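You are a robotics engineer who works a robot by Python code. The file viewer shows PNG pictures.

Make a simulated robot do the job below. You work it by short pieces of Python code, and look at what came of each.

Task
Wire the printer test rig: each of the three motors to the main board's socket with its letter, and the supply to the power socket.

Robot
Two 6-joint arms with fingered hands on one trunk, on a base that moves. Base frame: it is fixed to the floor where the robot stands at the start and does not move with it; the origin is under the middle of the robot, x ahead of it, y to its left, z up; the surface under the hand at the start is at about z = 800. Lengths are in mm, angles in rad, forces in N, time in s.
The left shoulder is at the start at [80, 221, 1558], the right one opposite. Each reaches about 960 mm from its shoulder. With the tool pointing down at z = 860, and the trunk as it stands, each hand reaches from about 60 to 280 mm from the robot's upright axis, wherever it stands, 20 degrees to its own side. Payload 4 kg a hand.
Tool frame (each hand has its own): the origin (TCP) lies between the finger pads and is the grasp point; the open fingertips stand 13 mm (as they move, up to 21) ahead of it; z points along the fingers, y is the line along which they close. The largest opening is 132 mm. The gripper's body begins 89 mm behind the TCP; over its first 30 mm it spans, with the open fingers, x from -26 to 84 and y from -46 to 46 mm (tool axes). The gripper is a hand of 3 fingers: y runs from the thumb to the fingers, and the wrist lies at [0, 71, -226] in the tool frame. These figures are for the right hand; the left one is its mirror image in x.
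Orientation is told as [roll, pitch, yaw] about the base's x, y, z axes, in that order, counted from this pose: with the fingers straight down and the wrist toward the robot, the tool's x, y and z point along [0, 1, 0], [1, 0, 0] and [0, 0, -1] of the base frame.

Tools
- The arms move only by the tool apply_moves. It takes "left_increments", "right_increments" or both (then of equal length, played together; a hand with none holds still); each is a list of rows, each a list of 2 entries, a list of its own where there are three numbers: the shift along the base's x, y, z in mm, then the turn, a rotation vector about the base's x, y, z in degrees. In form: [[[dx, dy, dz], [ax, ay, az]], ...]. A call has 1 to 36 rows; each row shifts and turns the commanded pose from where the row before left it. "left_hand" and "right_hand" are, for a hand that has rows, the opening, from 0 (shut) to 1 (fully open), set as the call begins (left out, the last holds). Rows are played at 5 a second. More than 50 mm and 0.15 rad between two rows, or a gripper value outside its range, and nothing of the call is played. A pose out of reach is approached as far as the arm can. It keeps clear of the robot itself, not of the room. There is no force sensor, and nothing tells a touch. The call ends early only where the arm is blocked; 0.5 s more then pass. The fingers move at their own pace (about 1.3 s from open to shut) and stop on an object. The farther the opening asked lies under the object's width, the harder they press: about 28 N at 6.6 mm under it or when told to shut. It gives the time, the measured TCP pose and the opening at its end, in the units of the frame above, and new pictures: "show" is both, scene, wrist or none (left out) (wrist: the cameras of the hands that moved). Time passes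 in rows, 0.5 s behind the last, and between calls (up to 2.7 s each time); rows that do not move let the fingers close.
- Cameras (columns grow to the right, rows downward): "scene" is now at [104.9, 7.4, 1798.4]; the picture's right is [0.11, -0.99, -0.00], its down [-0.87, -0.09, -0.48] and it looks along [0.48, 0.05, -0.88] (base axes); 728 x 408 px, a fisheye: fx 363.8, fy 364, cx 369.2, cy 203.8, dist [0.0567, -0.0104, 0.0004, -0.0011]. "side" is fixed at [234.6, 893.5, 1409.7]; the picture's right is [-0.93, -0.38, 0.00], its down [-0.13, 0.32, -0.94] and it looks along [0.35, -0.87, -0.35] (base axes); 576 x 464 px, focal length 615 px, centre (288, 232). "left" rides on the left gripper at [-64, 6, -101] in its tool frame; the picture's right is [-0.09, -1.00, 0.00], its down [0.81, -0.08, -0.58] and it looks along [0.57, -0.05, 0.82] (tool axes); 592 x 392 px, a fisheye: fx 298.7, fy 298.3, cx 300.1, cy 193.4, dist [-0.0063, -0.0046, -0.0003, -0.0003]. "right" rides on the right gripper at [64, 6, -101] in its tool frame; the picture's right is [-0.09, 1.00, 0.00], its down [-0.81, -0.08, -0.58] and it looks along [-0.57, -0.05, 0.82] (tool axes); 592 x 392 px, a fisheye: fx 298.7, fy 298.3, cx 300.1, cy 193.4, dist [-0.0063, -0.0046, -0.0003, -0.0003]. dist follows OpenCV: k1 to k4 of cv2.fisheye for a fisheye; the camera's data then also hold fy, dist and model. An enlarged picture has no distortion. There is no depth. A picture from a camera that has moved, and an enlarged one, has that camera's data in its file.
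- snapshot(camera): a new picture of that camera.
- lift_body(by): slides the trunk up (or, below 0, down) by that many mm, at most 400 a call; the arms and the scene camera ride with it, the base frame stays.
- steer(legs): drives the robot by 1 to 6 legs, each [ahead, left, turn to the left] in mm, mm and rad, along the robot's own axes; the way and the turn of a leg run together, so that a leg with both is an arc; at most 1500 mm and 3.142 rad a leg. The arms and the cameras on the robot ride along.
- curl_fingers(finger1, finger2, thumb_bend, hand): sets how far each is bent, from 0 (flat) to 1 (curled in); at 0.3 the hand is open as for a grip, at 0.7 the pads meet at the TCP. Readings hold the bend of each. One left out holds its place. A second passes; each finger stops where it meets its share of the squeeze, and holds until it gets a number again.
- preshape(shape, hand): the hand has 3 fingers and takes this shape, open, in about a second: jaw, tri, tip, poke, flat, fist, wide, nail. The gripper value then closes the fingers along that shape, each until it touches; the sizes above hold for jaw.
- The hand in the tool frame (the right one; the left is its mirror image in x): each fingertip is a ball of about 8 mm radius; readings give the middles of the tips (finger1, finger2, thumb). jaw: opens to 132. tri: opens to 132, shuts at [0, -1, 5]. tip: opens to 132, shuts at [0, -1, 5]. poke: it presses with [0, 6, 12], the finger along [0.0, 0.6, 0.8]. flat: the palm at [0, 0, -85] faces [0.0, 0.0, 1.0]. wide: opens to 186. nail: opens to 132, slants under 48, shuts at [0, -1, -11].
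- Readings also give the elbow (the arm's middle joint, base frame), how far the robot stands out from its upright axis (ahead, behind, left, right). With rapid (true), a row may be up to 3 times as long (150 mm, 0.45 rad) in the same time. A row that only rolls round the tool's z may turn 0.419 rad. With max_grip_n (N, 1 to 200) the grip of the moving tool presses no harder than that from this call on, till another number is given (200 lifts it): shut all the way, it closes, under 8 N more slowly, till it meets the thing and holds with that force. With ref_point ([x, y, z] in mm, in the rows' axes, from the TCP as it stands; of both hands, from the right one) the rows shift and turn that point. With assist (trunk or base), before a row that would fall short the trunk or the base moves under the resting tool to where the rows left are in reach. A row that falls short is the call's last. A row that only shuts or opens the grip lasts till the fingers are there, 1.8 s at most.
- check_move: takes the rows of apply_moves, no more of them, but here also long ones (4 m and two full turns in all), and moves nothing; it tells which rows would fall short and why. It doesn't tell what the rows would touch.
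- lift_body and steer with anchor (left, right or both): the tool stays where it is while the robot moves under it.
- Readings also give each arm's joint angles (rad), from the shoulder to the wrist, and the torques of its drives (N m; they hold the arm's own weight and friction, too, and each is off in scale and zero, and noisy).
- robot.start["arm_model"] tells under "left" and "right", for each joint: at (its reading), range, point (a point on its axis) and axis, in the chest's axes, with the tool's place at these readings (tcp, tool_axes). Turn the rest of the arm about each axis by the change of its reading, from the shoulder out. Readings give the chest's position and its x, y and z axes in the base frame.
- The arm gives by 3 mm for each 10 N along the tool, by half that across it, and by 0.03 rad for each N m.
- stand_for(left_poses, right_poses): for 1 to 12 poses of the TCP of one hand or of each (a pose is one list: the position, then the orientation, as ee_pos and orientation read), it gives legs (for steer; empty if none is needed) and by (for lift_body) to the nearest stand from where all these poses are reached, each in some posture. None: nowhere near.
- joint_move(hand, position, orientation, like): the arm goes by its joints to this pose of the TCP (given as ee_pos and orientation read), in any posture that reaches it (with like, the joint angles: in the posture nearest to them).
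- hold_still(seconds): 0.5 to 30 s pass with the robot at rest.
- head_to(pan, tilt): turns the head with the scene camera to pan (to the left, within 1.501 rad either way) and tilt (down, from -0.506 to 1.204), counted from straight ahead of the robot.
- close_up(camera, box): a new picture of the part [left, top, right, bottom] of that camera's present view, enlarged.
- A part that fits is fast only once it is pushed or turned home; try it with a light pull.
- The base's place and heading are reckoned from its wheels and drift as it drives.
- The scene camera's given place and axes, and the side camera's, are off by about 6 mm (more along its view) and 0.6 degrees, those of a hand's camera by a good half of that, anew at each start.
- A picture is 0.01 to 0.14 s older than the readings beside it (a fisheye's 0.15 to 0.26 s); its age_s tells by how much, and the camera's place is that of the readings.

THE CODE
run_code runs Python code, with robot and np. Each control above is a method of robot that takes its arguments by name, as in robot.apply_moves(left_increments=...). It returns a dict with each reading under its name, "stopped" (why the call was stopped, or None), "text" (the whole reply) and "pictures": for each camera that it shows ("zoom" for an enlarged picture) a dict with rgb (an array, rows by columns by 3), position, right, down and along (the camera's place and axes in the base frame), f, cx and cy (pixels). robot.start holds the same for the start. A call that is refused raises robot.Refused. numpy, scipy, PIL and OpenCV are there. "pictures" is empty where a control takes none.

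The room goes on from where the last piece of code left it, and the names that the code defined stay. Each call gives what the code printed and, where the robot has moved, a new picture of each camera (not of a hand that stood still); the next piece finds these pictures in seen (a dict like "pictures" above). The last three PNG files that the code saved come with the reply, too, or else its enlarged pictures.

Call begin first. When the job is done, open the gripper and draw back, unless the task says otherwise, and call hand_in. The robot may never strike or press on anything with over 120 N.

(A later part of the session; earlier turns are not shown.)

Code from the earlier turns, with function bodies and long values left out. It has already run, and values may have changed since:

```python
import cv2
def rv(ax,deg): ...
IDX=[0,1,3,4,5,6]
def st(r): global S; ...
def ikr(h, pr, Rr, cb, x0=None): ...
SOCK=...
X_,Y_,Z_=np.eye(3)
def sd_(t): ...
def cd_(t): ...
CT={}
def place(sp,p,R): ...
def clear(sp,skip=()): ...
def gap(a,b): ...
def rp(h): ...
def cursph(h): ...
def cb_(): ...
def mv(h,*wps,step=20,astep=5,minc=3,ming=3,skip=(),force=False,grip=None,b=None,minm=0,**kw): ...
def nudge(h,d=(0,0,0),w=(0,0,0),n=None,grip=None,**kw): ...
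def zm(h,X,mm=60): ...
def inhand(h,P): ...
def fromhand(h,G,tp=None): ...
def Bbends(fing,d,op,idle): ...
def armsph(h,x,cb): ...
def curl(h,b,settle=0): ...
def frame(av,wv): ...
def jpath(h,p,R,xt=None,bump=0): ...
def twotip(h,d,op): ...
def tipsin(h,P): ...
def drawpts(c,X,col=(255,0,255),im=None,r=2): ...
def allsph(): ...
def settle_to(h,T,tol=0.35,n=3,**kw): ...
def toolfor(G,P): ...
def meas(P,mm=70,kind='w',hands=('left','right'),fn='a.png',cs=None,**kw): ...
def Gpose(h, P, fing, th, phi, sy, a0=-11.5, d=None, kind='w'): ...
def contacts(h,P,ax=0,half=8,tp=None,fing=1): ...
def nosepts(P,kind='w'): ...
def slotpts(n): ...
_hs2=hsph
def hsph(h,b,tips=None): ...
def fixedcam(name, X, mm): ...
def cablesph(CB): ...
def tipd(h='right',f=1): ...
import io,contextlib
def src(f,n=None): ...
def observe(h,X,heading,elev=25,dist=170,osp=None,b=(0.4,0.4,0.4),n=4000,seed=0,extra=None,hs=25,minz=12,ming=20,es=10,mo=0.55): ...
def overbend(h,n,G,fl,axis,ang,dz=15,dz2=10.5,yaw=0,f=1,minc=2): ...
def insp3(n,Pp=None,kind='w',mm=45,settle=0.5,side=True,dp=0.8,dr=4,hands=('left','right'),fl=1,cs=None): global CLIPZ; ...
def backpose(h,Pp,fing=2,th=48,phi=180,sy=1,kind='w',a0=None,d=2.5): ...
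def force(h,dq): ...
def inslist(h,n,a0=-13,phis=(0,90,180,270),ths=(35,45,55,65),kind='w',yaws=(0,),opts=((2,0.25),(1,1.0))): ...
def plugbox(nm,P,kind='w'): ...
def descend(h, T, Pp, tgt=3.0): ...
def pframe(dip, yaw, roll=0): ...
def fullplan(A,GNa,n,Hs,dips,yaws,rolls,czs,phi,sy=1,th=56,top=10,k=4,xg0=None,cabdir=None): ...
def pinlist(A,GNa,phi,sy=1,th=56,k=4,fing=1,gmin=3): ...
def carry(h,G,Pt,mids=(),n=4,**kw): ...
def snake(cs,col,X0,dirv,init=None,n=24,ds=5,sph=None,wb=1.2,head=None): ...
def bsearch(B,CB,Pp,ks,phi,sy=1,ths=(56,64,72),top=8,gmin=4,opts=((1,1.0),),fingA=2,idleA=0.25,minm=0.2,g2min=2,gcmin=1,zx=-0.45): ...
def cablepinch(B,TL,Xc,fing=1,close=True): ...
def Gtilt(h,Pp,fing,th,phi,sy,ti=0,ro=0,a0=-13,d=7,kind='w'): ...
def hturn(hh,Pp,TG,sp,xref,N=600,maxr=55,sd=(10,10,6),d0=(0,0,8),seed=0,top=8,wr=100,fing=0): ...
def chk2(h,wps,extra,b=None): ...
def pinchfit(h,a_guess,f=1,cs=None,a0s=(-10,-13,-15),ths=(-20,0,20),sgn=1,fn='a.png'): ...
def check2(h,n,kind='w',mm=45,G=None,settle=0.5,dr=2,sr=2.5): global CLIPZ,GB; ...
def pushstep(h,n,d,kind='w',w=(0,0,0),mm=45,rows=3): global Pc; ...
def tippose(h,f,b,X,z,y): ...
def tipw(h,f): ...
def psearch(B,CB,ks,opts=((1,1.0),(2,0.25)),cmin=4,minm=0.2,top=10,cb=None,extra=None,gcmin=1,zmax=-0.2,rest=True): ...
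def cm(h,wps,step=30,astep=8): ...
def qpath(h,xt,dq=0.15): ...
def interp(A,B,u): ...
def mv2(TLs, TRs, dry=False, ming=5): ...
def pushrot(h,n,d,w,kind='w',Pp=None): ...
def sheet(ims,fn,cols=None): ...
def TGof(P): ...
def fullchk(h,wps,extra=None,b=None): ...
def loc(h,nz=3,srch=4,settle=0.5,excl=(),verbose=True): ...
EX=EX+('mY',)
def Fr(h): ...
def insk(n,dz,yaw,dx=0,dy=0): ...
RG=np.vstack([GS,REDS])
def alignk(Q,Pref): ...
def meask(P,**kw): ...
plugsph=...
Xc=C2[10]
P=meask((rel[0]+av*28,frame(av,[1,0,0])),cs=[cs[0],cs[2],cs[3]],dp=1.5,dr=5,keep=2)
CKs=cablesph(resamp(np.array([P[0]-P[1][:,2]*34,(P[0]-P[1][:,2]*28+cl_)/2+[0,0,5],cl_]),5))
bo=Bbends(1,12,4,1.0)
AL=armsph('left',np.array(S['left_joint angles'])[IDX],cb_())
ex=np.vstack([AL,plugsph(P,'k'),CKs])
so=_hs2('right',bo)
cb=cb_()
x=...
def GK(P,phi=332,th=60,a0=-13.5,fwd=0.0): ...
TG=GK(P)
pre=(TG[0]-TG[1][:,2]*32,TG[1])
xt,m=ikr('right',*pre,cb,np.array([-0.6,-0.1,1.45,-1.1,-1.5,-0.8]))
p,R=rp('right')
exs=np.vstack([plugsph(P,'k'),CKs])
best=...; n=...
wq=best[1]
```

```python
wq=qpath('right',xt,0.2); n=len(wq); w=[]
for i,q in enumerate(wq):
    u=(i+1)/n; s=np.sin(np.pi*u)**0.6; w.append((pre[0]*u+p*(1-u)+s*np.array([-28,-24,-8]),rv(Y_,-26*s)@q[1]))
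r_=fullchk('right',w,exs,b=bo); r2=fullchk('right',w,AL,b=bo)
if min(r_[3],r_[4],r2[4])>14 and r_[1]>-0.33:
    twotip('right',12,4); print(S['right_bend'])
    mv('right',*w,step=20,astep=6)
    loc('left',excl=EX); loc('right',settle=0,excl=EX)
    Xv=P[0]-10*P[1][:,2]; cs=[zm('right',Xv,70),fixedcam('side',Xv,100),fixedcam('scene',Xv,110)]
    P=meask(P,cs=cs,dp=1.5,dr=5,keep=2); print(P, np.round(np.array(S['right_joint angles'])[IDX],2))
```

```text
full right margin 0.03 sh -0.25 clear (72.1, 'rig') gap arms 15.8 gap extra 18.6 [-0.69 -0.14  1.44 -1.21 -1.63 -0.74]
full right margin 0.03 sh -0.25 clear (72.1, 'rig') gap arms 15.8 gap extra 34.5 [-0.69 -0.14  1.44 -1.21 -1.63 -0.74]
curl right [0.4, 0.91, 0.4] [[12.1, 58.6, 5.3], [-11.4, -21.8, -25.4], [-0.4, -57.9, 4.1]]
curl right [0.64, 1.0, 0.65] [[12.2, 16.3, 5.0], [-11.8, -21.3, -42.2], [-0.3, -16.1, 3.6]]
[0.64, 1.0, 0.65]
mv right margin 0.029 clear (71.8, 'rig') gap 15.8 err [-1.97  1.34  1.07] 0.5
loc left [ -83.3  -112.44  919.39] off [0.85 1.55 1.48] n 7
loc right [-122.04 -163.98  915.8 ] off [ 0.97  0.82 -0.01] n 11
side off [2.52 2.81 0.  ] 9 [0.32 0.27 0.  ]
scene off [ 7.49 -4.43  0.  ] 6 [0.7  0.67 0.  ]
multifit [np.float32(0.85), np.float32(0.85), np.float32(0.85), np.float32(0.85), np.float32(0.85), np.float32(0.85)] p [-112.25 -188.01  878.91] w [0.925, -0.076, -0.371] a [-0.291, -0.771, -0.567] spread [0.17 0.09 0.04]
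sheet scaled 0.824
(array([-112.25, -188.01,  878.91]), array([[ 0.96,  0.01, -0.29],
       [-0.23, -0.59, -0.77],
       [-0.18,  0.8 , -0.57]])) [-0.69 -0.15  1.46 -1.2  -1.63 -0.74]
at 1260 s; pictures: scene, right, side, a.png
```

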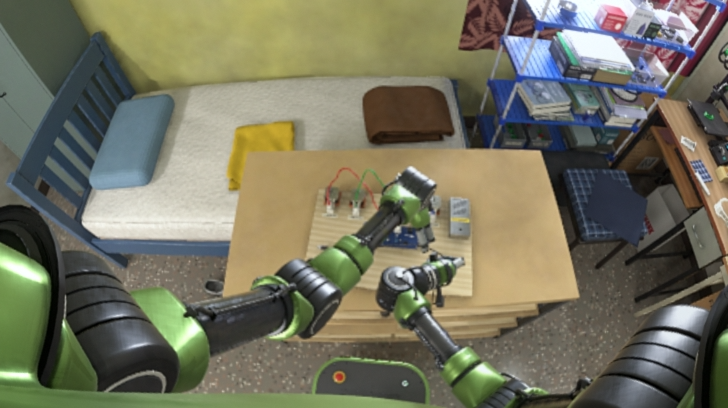

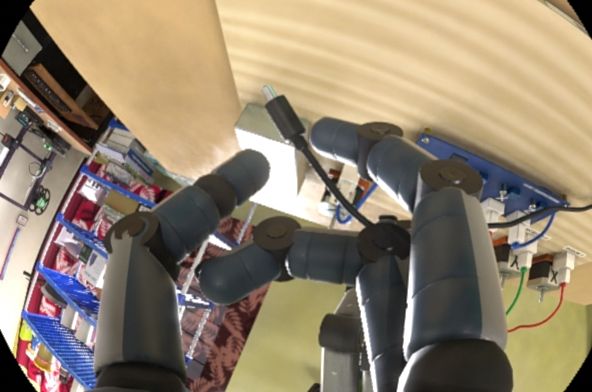

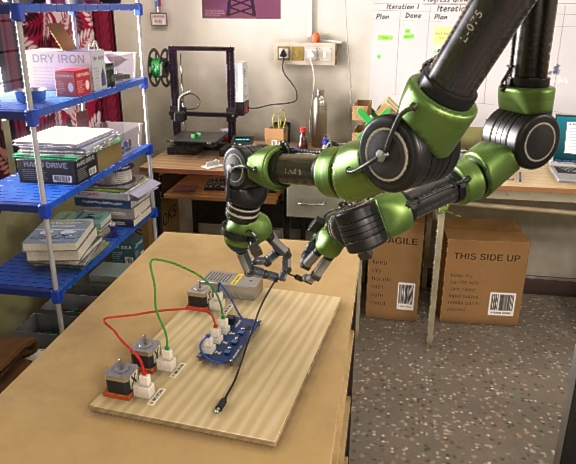

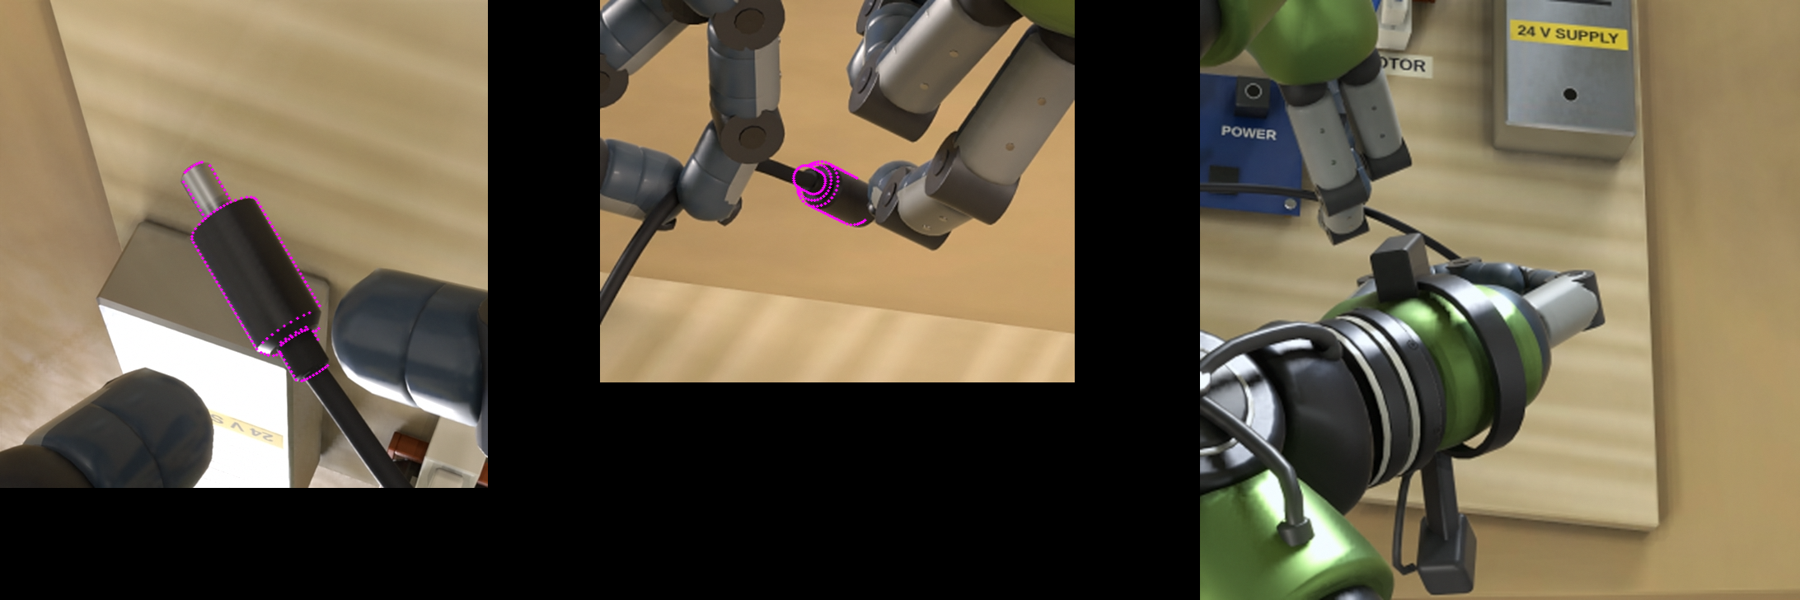

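```python
u_=cd_(332)*P[1][:,0]+sd_(332)*P[1][:,1]; P=(P[0],frame(P[1][:,2],u_))
def GK(P,phi=0,th=60,a0=-13.5,fwd=-1.3):
    T=Gpose('right',P,1,th,phi,-1,a0=a0,d=9,kind='k')[:2]; return (T[0]+T[1][:,2]*fwd,T[1])
TG=GK(P)
mv('right',(TG[0]-TG[1][:,2]*18,TG[1]),(TG[0]-TG[1][:,2]*6,TG[1]),step=5); loc('right',excl=EX,verbose=False)
settle_to('right',TG,tol=0.4,n=2,excl=EX); loc('left',excl=EX,verbose=False,settle=0)
cs=[zm('right',Xv,60),zm('left',Xv,60),fixedcam('side',Xv,80)]
P=meask(P,cs=cs,dp=1,dr=3,keep=2); print(tipsin('right',P)); print(contacts('right',P,ax=1,half=4.5)); print((GK(P)[0]-rp('right')[0])@P[1])
```

```text
mv right margin 0.404 clear (60.8, 'rig') gap 12.0 err [-2.97 -1.32  0.75] 0.2
settled right [-0.98 -1.06 -0.41]
side off [2.52 2.81 0.  ] 9 [0.32 0.27 0.  ]
multifit [np.float32(0.85), np.float32(0.85), np.float32(0.85), np.float32(0.85), np.float32(0.85), np.float32(0.85)] p [-112.48 -188.9   879.56] w [0.946, -0.309, -0.097] a [-0.308, -0.771, -0.557] spread [0.02 0.05 0.07]
[[  0.59 -17.66 -18.38]
 [-37.72  27.77 -43.17]
 [ -1.95  15.88 -14.05]]
[[ -0.41 -11.8  -15.17   8.86]
 [ -0.67  12.8  -15.31 -12.59]]
[-0.83  0.87  1.7 ]
at 1264 s; pictures: scene, right, side, a.png
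```

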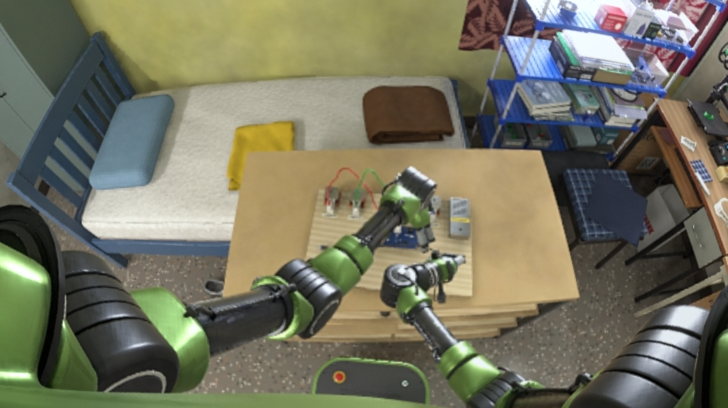

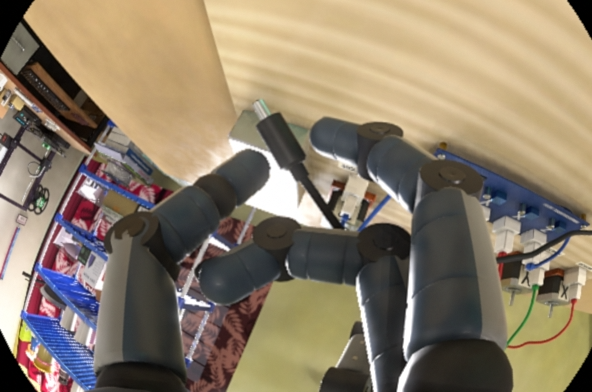

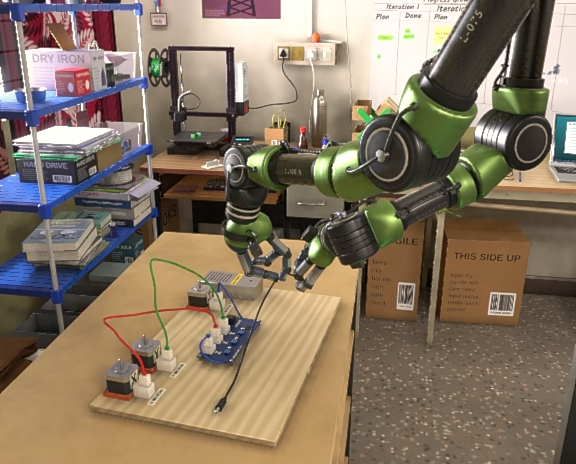

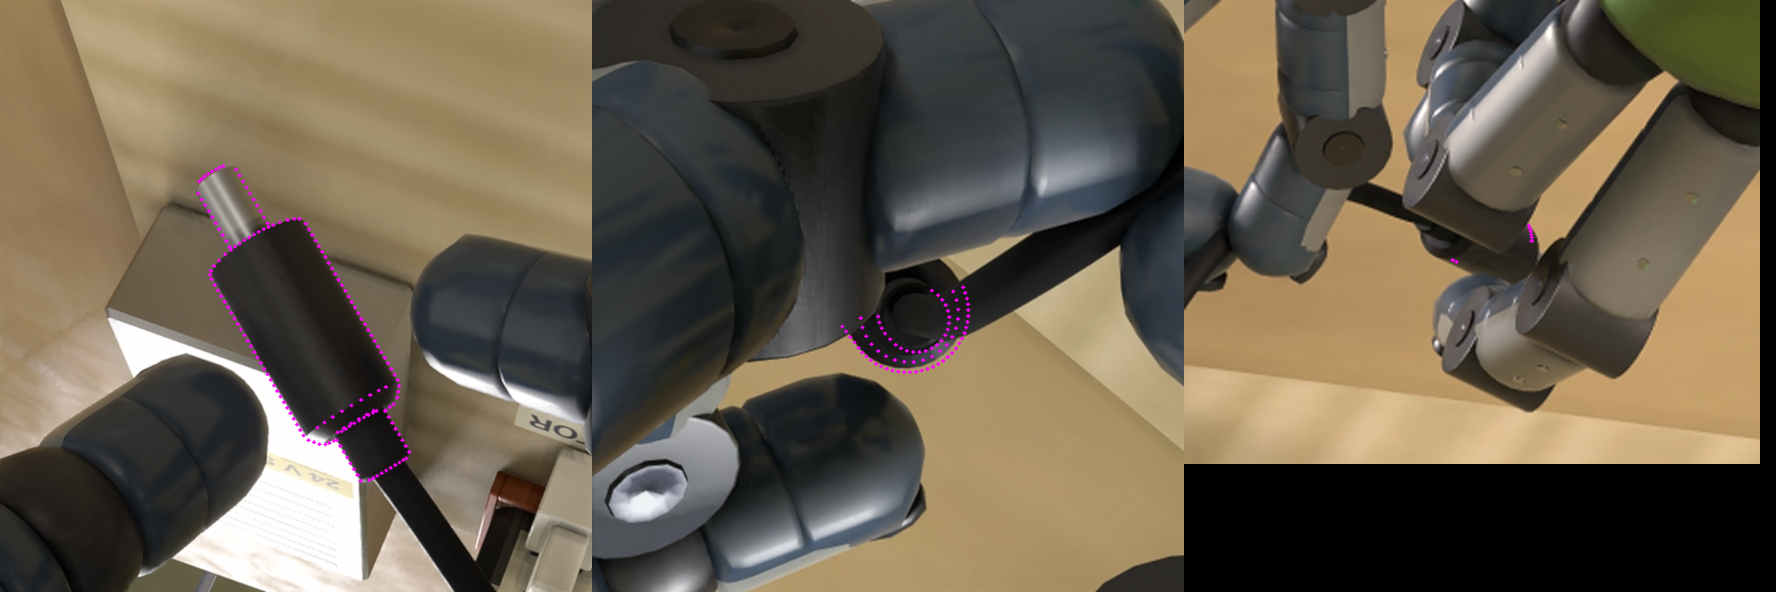

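```python
nudge('right',P[1]@np.array([-0.5,0.8,1.0]),n=2); loc('right',excl=EX,verbose=False); print(contacts('right',P,ax=1,half=4.5))
curl('right',[0.76,None,0.69],0.7); print('tipd',tipd('right',0))
loc('right',settle=0,excl=EX,verbose=False); loc('left',excl=EX,verbose=False,settle=0)
cs=[zm('right',Xv,60),zm('left',Xv,60),fixedcam('side',Xv,80)]
Q=meask(P,cs=cs,dp=1.5,dr=6,keep=3); print(tipsin('right',Q))
```

```text
[[ -0.59 -11.8  -14.49   9.84]
 [ -0.87  12.8  -14.61 -11.61]]
curl right [0.72, 1.0, 0.68] [[12.0, 7.0, 1.1], [-11.8, -21.3, -42.2], [0.1, -11.4, 4.2]]
tipd 22.1
side off [2.52 2.81 0.  ] 9 [0.32 0.27 0.  ]
multifit [np.float32(0.83), np.float32(0.82), np.float32(0.82), np.float32(0.81), np.float32(0.81), np.float32(0.81)] p [-114.32 -189.15  882.69] w [0.895, -0.047, -0.444] a [-0.308, -0.785, -0.538] spread [0.16 0.1  0.14]
[[ -2.36 -10.36 -14.43]
 [-35.91  28.   -40.03]
 [  1.69  11.44 -13.43]]
at 1267 s; pictures: scene, right, side, a.png
```

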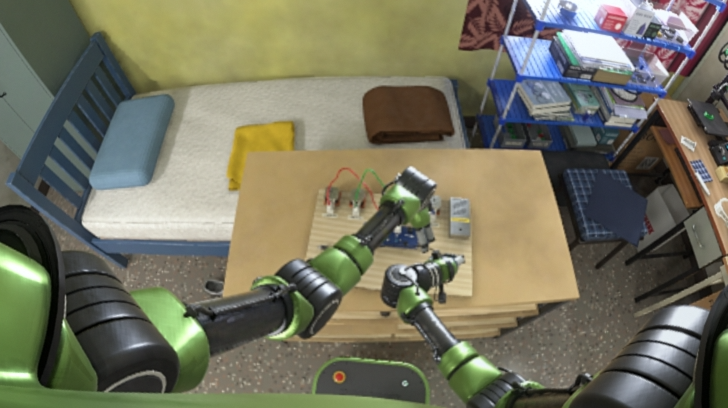

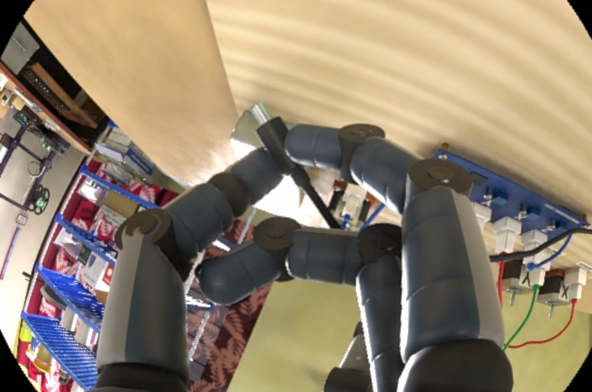

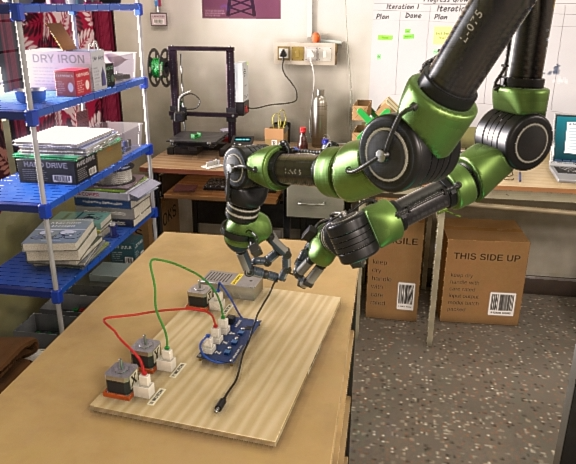

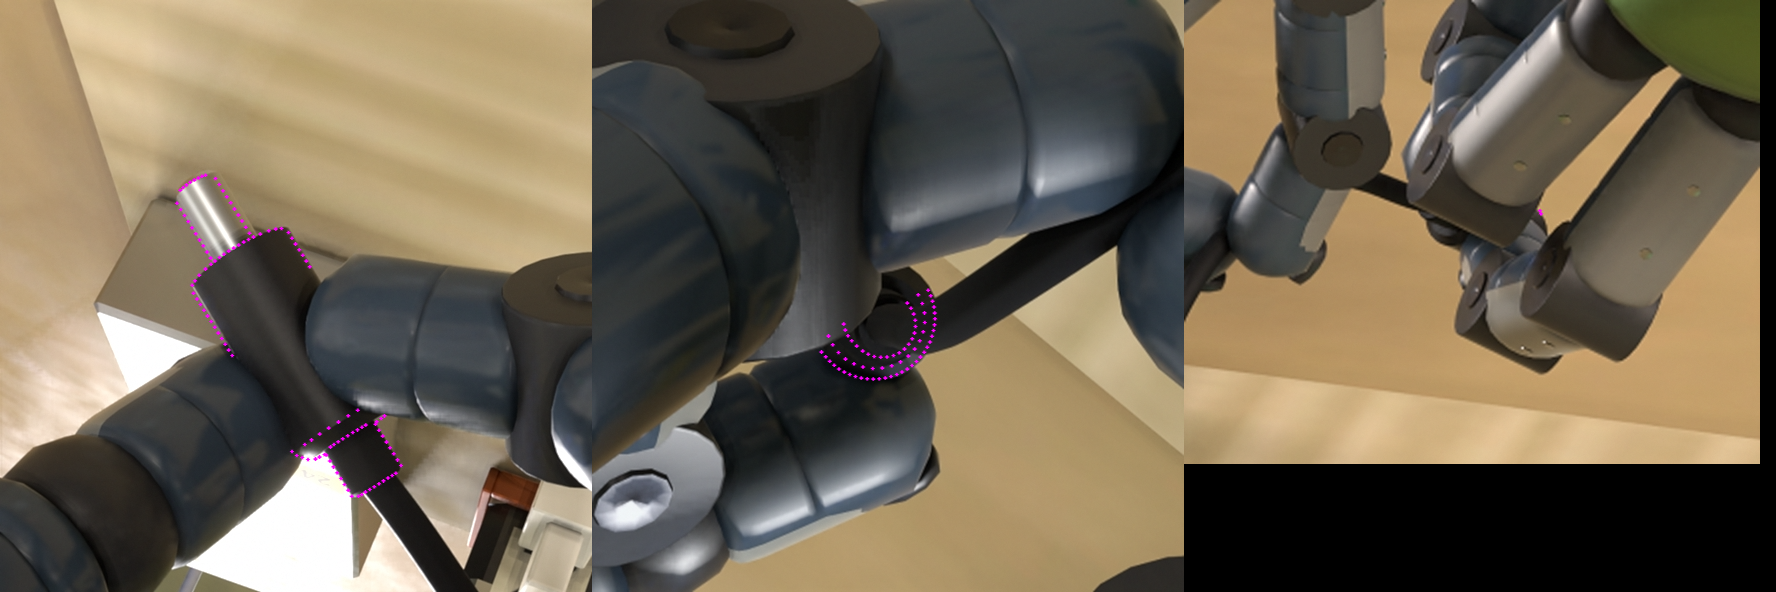

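```python
GB=inhand('right',Q)
print([round(gap(place(hsph('left',[b1,1,0.55]),*rp('left')),cursph('right')),1) for b1 in (0.67,0.64,0.6)])
curl('left',[0.65,None,0.58],0.6)
p,R=rp('left'); mv('left',(p-R[:,2]*18,R),step=6)
loc('left',excl=EX,verbose=False); loc('right',settle=0,excl=EX,verbose=False)
cs=[zm('right',Xv,70),zm('left',Xc,90),fixedcam('side',Xc,130)]
Q=meask(fromhand('right',GB),cs=cs[:2],dp=1,dr=4,keep=2,fn=None); print(tipsin('right',Q),tipd('right',0))
sheet([meas.ims[0],meas.ims[1],cs[2]['rgb']],'a.png',3)
```

```text
[7.9, 5.7, 3.1]
curl left [0.65, 1.0, 0.57] [[-11.5, 16.3, 5.2], [12.1, -20.6, -43.6], [0.4, -29.5, 2.9]]
mv left margin 0.733 clear (66.7, 'blueR3') gap 13.3 err [-3.09 -1.41 -1.67] 0.1
side off [2.41 2.75 0.  ] 11 [0.42 0.32 0.  ]
multifit [np.float32(0.77), np.float32(0.76), np.float32(0.76), np.float32(0.76), np.float32(0.76), np.float32(0.76)] p [-112.38 -187.15  881.46] w [0.948, -0.261, -0.18] a [-0.317, -0.779, -0.542] spread [0.04 0.11 0.17]
[[ -2.47 -10.12 -14.29]
 [-36.15  27.95 -40.12]
 [  1.58  11.68 -13.54]] 22.1
at 1271 s; pictures: scene, left, side, a.png
```

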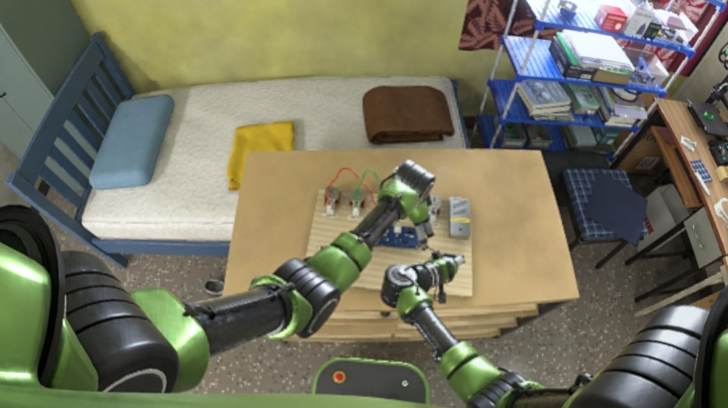

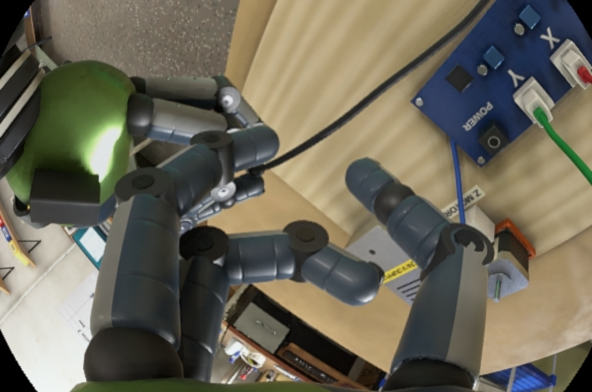

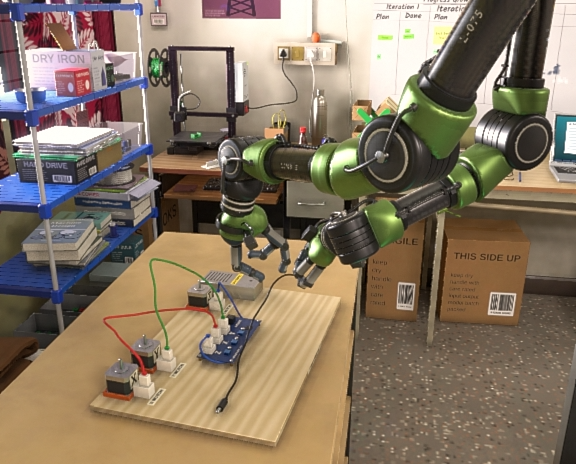

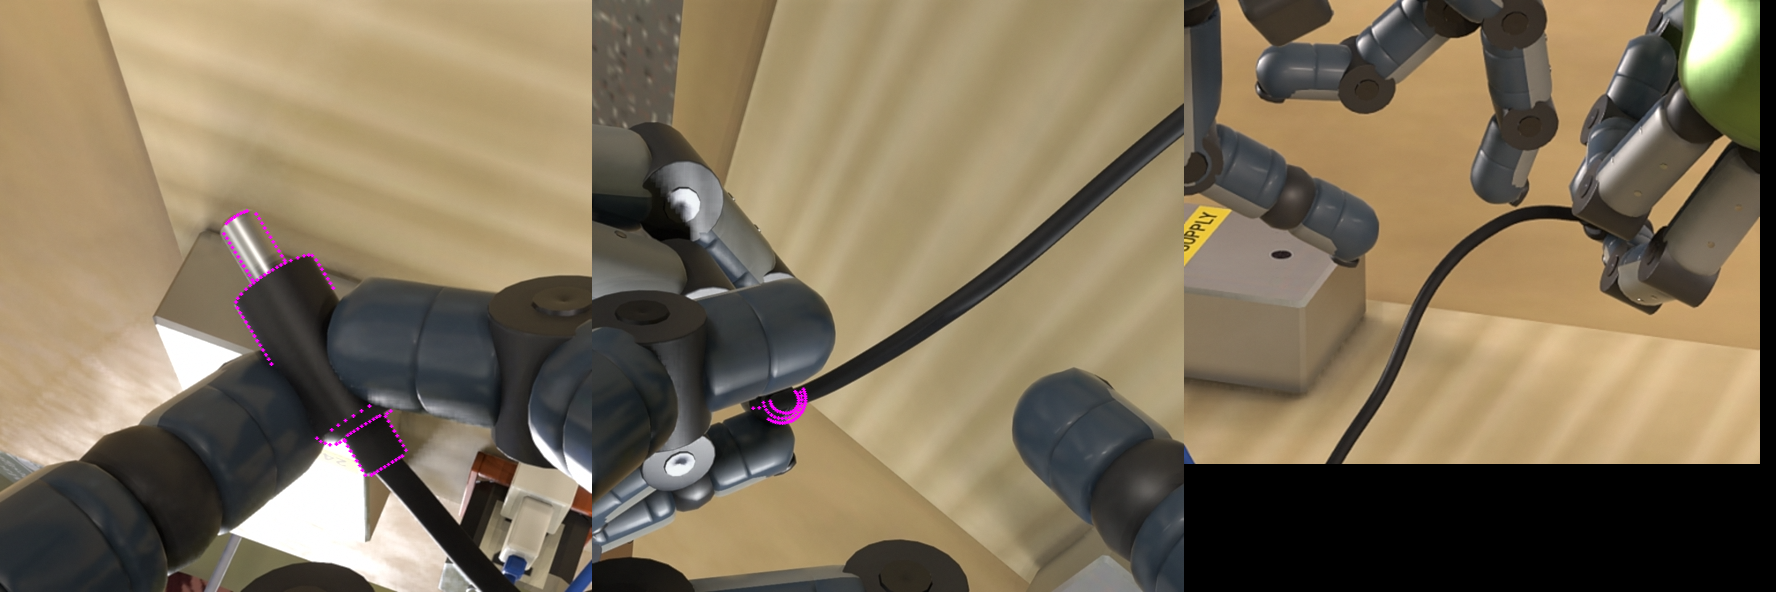

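```python
GB=inhand('right',Q)
p,R=rp('left'); wl=[(p+[8,8,30],R),(p+[10,25,80],R)]; r_=fullchk('left',wl,RG)
if r_[4]>15 and r_[0]>0.1: mv('left',*wl,step=12)
Q=fromhand('right',GB)
def yawto(GB,n,dz,head):
    # plug upright over socket n, with the tool's z heading as given
    T=toolfor(GB,insk(n,dz,0)); h0=np.degrees(np.arctan2(T[1][1,2],T[1][0,2])); return head-h0
yw=yawto(GB,'sup',25,0); print(yw)
wp=carry('right',GB,insk('sup',26,yw,dx=-5),mids=[(np.array([-70,-215,890.]),interp(Q,insk('sup',0,yw),0.55)[1])],n=4)
AL=armsph('left',np.array(S['left_joint angles'])[IDX],cb_()); fullchk('right',wp,AL); cm('right',wp)
spR=hsph('right',S['right_bend'],S['right_fingertips'])
for dz in (0,10): T=toolfor(GB,insk('sup',dz,yw)); print(clear(place(spR,*T)),ikr('right',*T,cb_(),np.array([-0.17,0,1.2,-0.9,-0.9,0])))
```

```text
full left margin 0.53 sh 0.37 clear (75.7, 'blueR2') gap arms 24.7 gap extra 55.4 [-0.49  0.37  1.34 -0.04 -1.48 -2.19]
mv left margin 0.531 clear (75.7, 'blueR2') gap 24.7 err [-2.23 -0.53 -1.28] 0.1
-2.4280662405800553
full right margin 0.49 sh -0.18 clear (30.0, 'sup') gap arms 48.8 gap extra 108.3 [-0.19 -0.06  1.25 -0.94 -0.91 -0.  ]
12 every row is in reach
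right fingertips at the last pose, as now bent (base frame): [[759.0, -194.0, 887.0], [727.0, -235.0, 912.0], [764.0, -215.0, 886.0]]
(4.4, 'sup') (array([-0.19, -0.  ,  1.11, -1.01, -0.86,  0.09]), np.float64(0.8062929054528436))
(14.4, 'sup') (array([-0.19, -0.02,  1.16, -0.98, -0.88,  0.05]), np.float64(0.8600995144848551))
at 1273 s; pictures: scene, left, side
```

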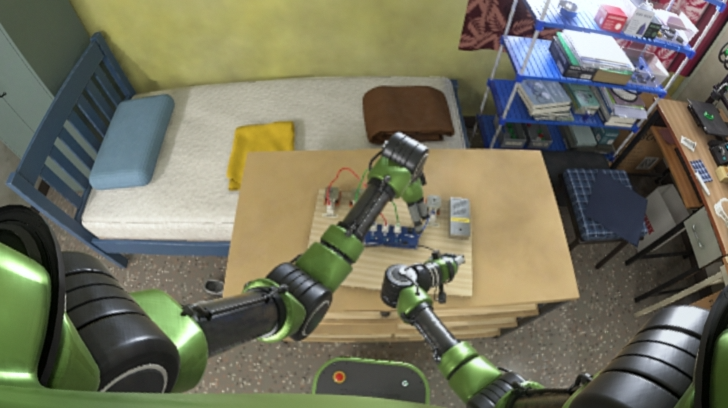

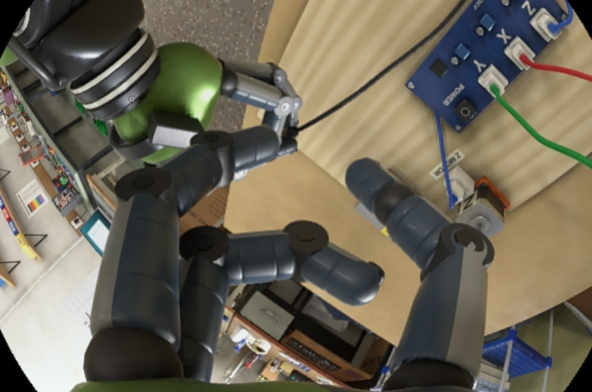

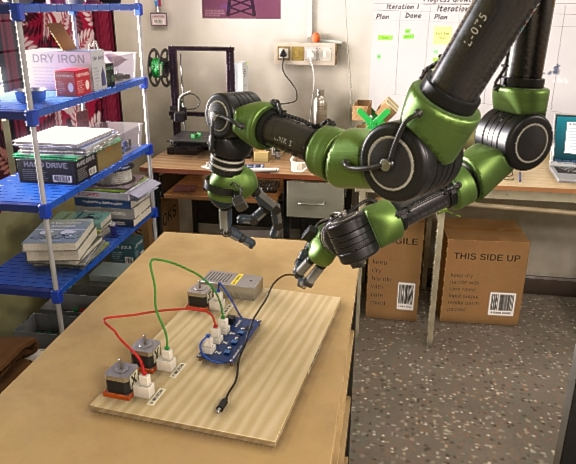

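```python
mv('right',*wp,step=8,astep=4)
st(robot.hold_still(seconds=0.6)); loc('right',settle=0,excl=EX); loc('left',settle=0,excl=EX)
Q=meask(fromhand('right',GB),cs=[zm('right',fromhand('right',GB)[0],60)],dp=1,dr=4,keep=2,fn=None); print(tipsin('right',Q),tipd('right',0))
Xv=np.array([-40,-90,860.]); cs=[fixedcam('side',Xv,300),fixedcam('scene',Xv,330),zm('left',Xv,260)]
sheet([meas.ims[0]]+[cv2.resize(c['rgb'],None,fx=592/c['rgb'].shape[1],fy=592/c['rgb'].shape[1]) for c in cs],'a.png',2)
```

```text
mv right margin 0.486 clear (30.0, 'sup') gap 48.8 err [-4.02 -2.01  2.02] 0.5
loc right [   1.11 -227.23  891.24] off [0. 0. 0.] n 0
loc left [ -67.78  -81.92 1013.94] off [ 2.22  0.25 -0.47] n 13
multifit [np.float32(0.91), np.float32(0.91), np.float32(0.9), np.float32(0.9), np.float32(0.9), np.float32(0.9)] p [   0.72 -225.3   870.46] w [0.982, -0.181, -0.05] a [-0.049, 0.008, -0.999] spread [0.03 0.02 0.  ]
[[ -2.98 -10.22 -14.13]
 [-37.84  27.58 -38.78]
 [  1.09  11.59 -13.81]] 22.1
side off [2.4 2.8 0. ] 10 [0.41 0.29 0.  ]
scene off [ 8.05 -3.77  0.  ] 6 [0.5  0.51 0.  ]
at 1279 s; pictures: scene, right, side, a.png
```

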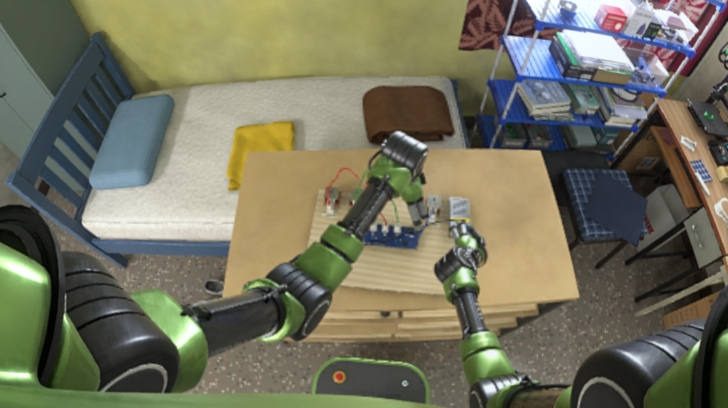

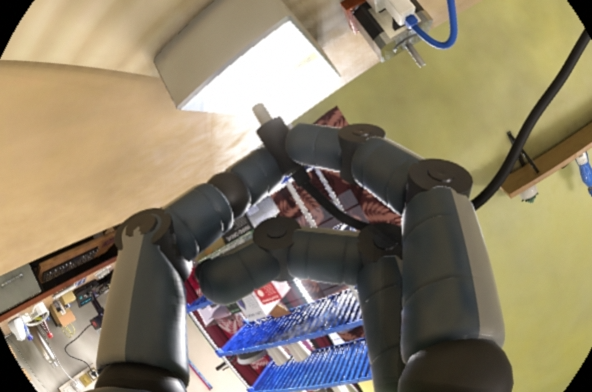

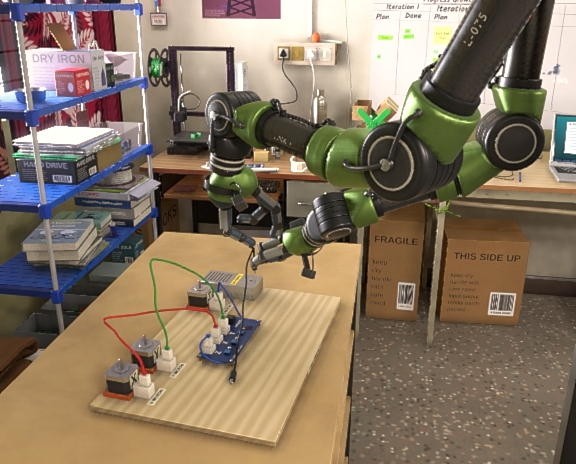

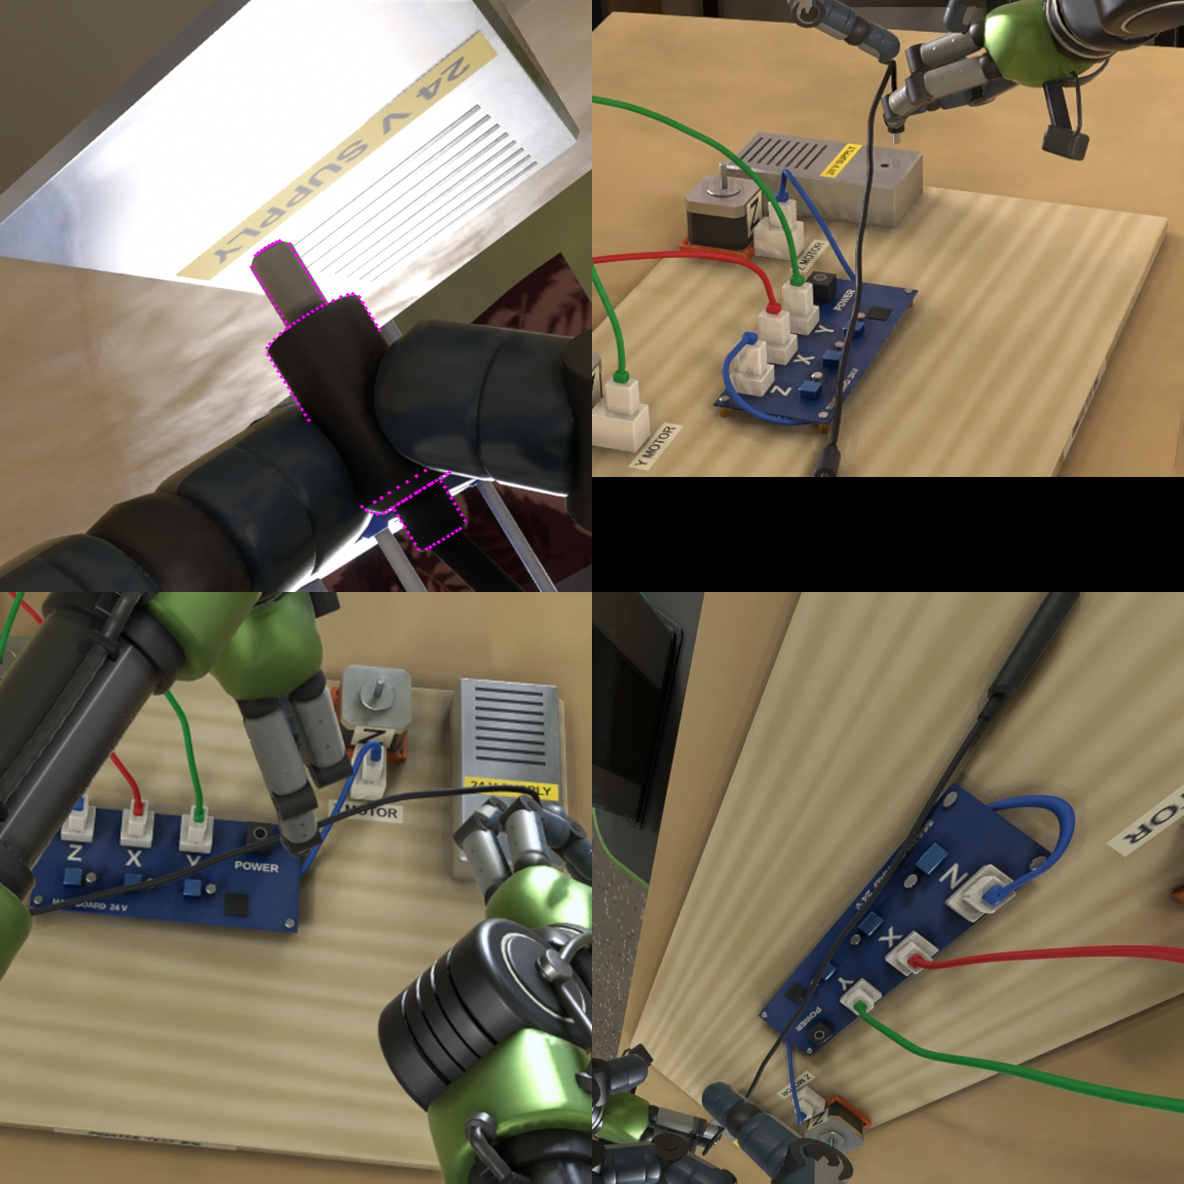

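```python
GB=inhand('right',Q)
init=np.array([[3,-220,915],[5,-195,932],[0,-160,928],[-10,-110,900],[-25,-60,865],[-42,-10,838],[-55,40,826],[-65,75,818]],float)
CK=snake(cs,'k',Q[0]-28*Q[1][:,2],(0,0.2,1),init,n=68,sph=allsph()); print(np.round(CK[::4]).tolist())
sheet([cv2.resize(drawpts(c,CK,(255,0,255)),None,fx=592/c['rgb'].shape[1],fy=592/c['rgb'].shape[1]) for c in cs],'a.png',3)
KS=cablesph(CK); KS2=KS.copy(); KS2[:,2]-=np.linspace(26,0,len(KS))
Pi=insk('sup',12,yw); osp=place(spR,*toolfor(GB,Pi)); pts=np.vstack([nosepts(Pi,'k'),slotpts('sup')[::4]])
obs_={}
for hd,el in ((50,28),(70,28)):
    o=observe('left',pts,hd,el,170,osp=osp,extra=np.vstack([KS,KS2,RG]),b=(0.66,1.0,0.67),n=4000,hs=12,es=7,ming=15,mo=0.3); print(o[0],o[0]+o[1]@CT['left'],o[1][:,2]); obs_[hd]=o
print(np.round(np.array(S['left_joint angles'])[IDX],2))
```

```text
snake cost 100.6 visible 181
[[2.0, -226.0, 898.0], [-3.0, -213.0, 912.0], [-8.0, -198.0, 924.0], [-10.0, -181.0, 934.0], [-12.0, -162.0, 931.0], [-13.0, -144.0, 924.0], [-17.0, -125.0, 917.0], [-22.0, -109.0, 906.0], [-26.0, -95.0, 893.0], [-29.0, -78.0, 882.0], [-33.0, -60.0, 875.0], [-38.0, -43.0, 868.0], [-44.0, -26.0, 859.0], [-47.0, -10.0, 849.0], [-48.0, 7.0, 839.0], [-51.0, 25.0, 831.0], [-57.0, 42.0, 826.0], [-60.0, 61.0, 821.0]]
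Traceback (most recent call last):
  File "code447", line 9, in <module>
    o=observe('left',pts,hd,el,170,osp=osp,extra=np.vstack([KS,KS2,RG]),b=(0.66,1.0,0.67),n=4000,hs=12,es=7,ming=15,mo=0.3); print(o[0],o[0]+o[1]@CT['left'],o[1][:,2]); obs_[hd]=o
  File "code153", line 26, in observe
    print('observe',len(cand),np.round(best[1][3:],2),best[2],round(best[3],2)); return best[1][1],best[1][2],best[2]
                                       ~~~~^^^
TypeError: 'NoneType' object is not subscriptable
at 1279 s; pictures: a.png
```

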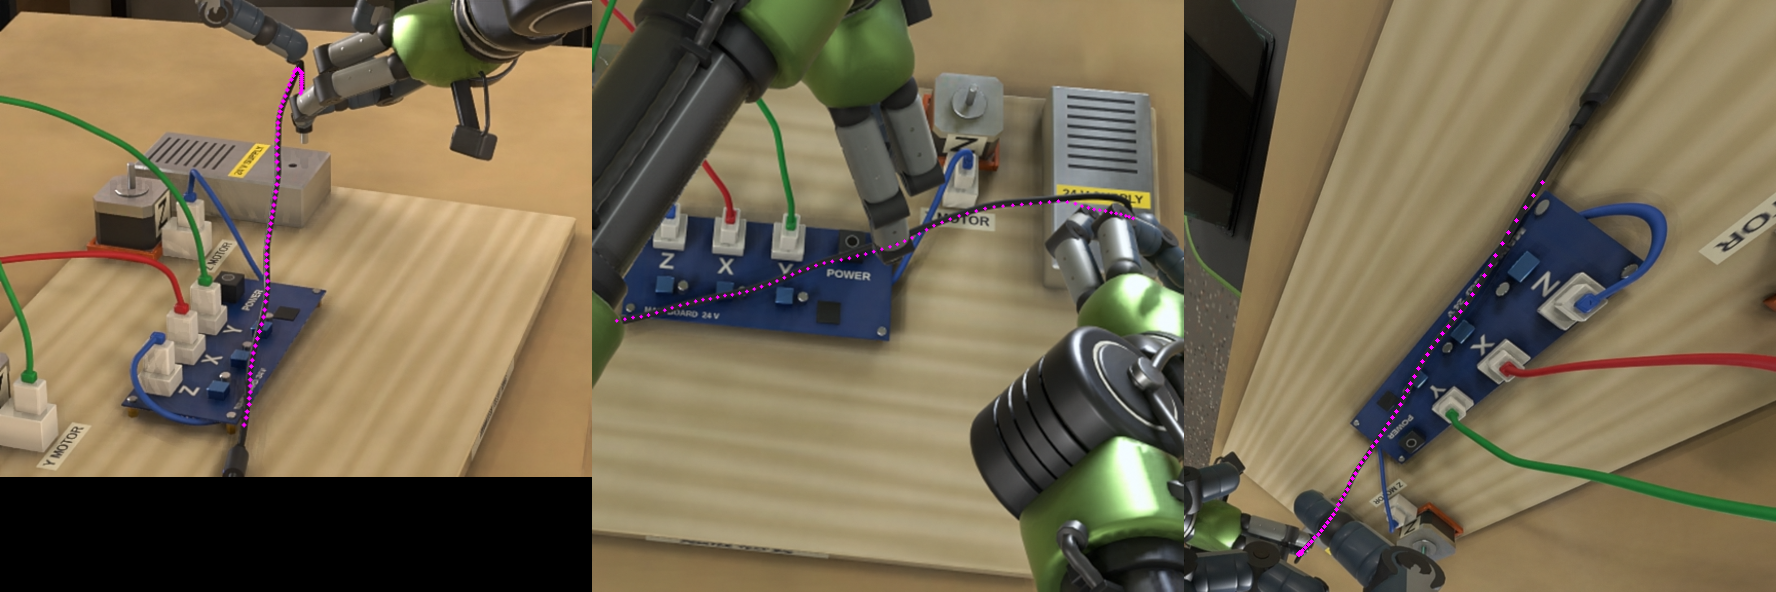

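```python
_cb0=cb_
for zc in (1565,1505):
    cb_=lambda: np.r_[_cb0()[:2],zc,_cb0()[3]]
    try:
        for hd,el in ((60,32),(80,30),(110,25)):
            try:
                o=observe('left',pts,hd,el,180,osp=osp,extra=np.vstack([KS,KS2,RG]),b=(0.66,1.0,0.67),n=4000,hs=12,es=7,ming=14,mo=0.3); print(zc,hd,o[0],o[0]+o[1]@CT['left'],o[1][:,2]); obs_[(zc,hd)]=o
            except TypeError: print(zc,hd,'none')
    finally: cb_=_cb0
print(np.round(np.array(S['left_joint angles'])[IDX],2))
```

```text
observe 519 [ 74.54  37.22 311.1    1.  ] [-0.43  0.52  0.89 -0.07 -0.71 -2.68] 0.32
1565 60 [ 70.28 -70.51 947.4 ] [  75.03   15.58 1034.42] [-0.04 -0.22 -0.97]
observe 216 [ 88.94  32.72 195.74   1.  ] [-0.6   0.55  0.58 -1.13 -0.54 -0.77] 0.28
1565 80 [  88.7  -147.11  916.18] [ 12.05 -58.53 952.02] [ 0.42 -0.51 -0.75]
observe 131 [115.91  22.01 239.22   1.  ] [-0.57  0.25  1.06  0.26 -0.8  -2.78] 0.22
1565 110 [-129.95 -116.96  868.5 ] [-87.9  -23.71 935.89] [-0.36 -0.32 -0.88]
observe 519 [ 72.17  37.74 190.81   1.  ] [-0.58  0.64  0.66 -0.7  -0.58 -1.37] 0.36
1505 60 [ 114.71 -175.55  915.58] [ 55.22 -79.55 963.03] [ 0.28 -0.51 -0.81]
observe 216 [ 75.87  31.3  222.43   1.  ] [-0.46  0.57  0.8  -0.2  -0.64 -1.78] 0.5
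1505 80 [ 104.61 -142.8   919.52] [ 55.41 -38.88 961.77] [ 0.13 -0.63 -0.77]
observe 131 [115.91  22.01 239.22   1.  ] [-0.57  0.19  1.31  0.22 -1.   -2.72] 0.28
1505 110 [-129.95 -116.96  868.5 ] [-87.9  -23.71 935.89] [-0.36 -0.32 -0.88]
[-0.5   0.35  1.37 -0.04 -1.48 -2.18]
at 1279 s; pictures: none, as the robot has not moved
```

```python
o=obs_[(1565,80)]; hi=(o[0]+[-5,-5,45],o[1]); xt=ikr('left',*hi,cb_(),o[2])[0]; bl=[0.66,1.0,0.67]
AR=armsph('right',np.array(S['right_joint angles'])[IDX],cb_())
wq=jpath('left',*hi,xt,bump=15)+[o[:2]]; r_=fullchk('left',wq,np.vstack([KS,RG]),b=bl); r2=fullchk('left',wq,AR,b=bl); cm('left',wq)
if r_[0]>0.1 and min(r_[3],r_[4],r2[4])>12:
    curl('left',[0.66,None,0.67],0.5)
    mv('left',*wq,step=20,astep=6)
    loc('left',excl=EX); loc('right',settle=0,excl=EX)
    X=SOCK['sup']+[0,0,12]
    cs=[zm('left',X,70),zm('right',X,70),fixedcam('side',X,90)]
    sheet([drawpts(c,slotpts('sup'),(0,255,0)) for c in cs],'a.png',3)
```

```text
full left margin 0.28 sh 0.36 clear (21.4, 'blueR1') gap arms 43.2 gap extra 23.8 [-0.6   0.55  0.58 -1.13 -0.54 -0.78]
full left margin 0.28 sh 0.36 clear (21.4, 'blueR1') gap arms 43.2 gap extra 51.4 [-0.6   0.55  0.58 -1.13 -0.54 -0.78]
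12 every row is in reach
left fingertips at the last pose, as now bent (base frame): [[825.0, -124.0, 904.0], [841.0, -88.0, 957.0], [864.0, -98.0, 913.0]]
curl left [0.66, 1.0, 0.67] [[-11.7, 14.8, 5.7], [12.1, -20.6, -43.6], [-0.1, -13.3, 3.7]]
mv left margin 0.279 clear (21.4, 'blueR1') gap 43.2 err [-0.92 -0.64  0.42] 0.4
loc left [  88.59 -150.38  914.22] off [ 0.38 -3.02 -1.72] n 5
loc right [   1.19 -227.42  891.12] off [0. 0. 0.] n 0
side off [2.8  2.85 0.  ] 8 [0.28 0.26 0.  ]
at 1285 s; pictures: scene, left, side, a.png
```

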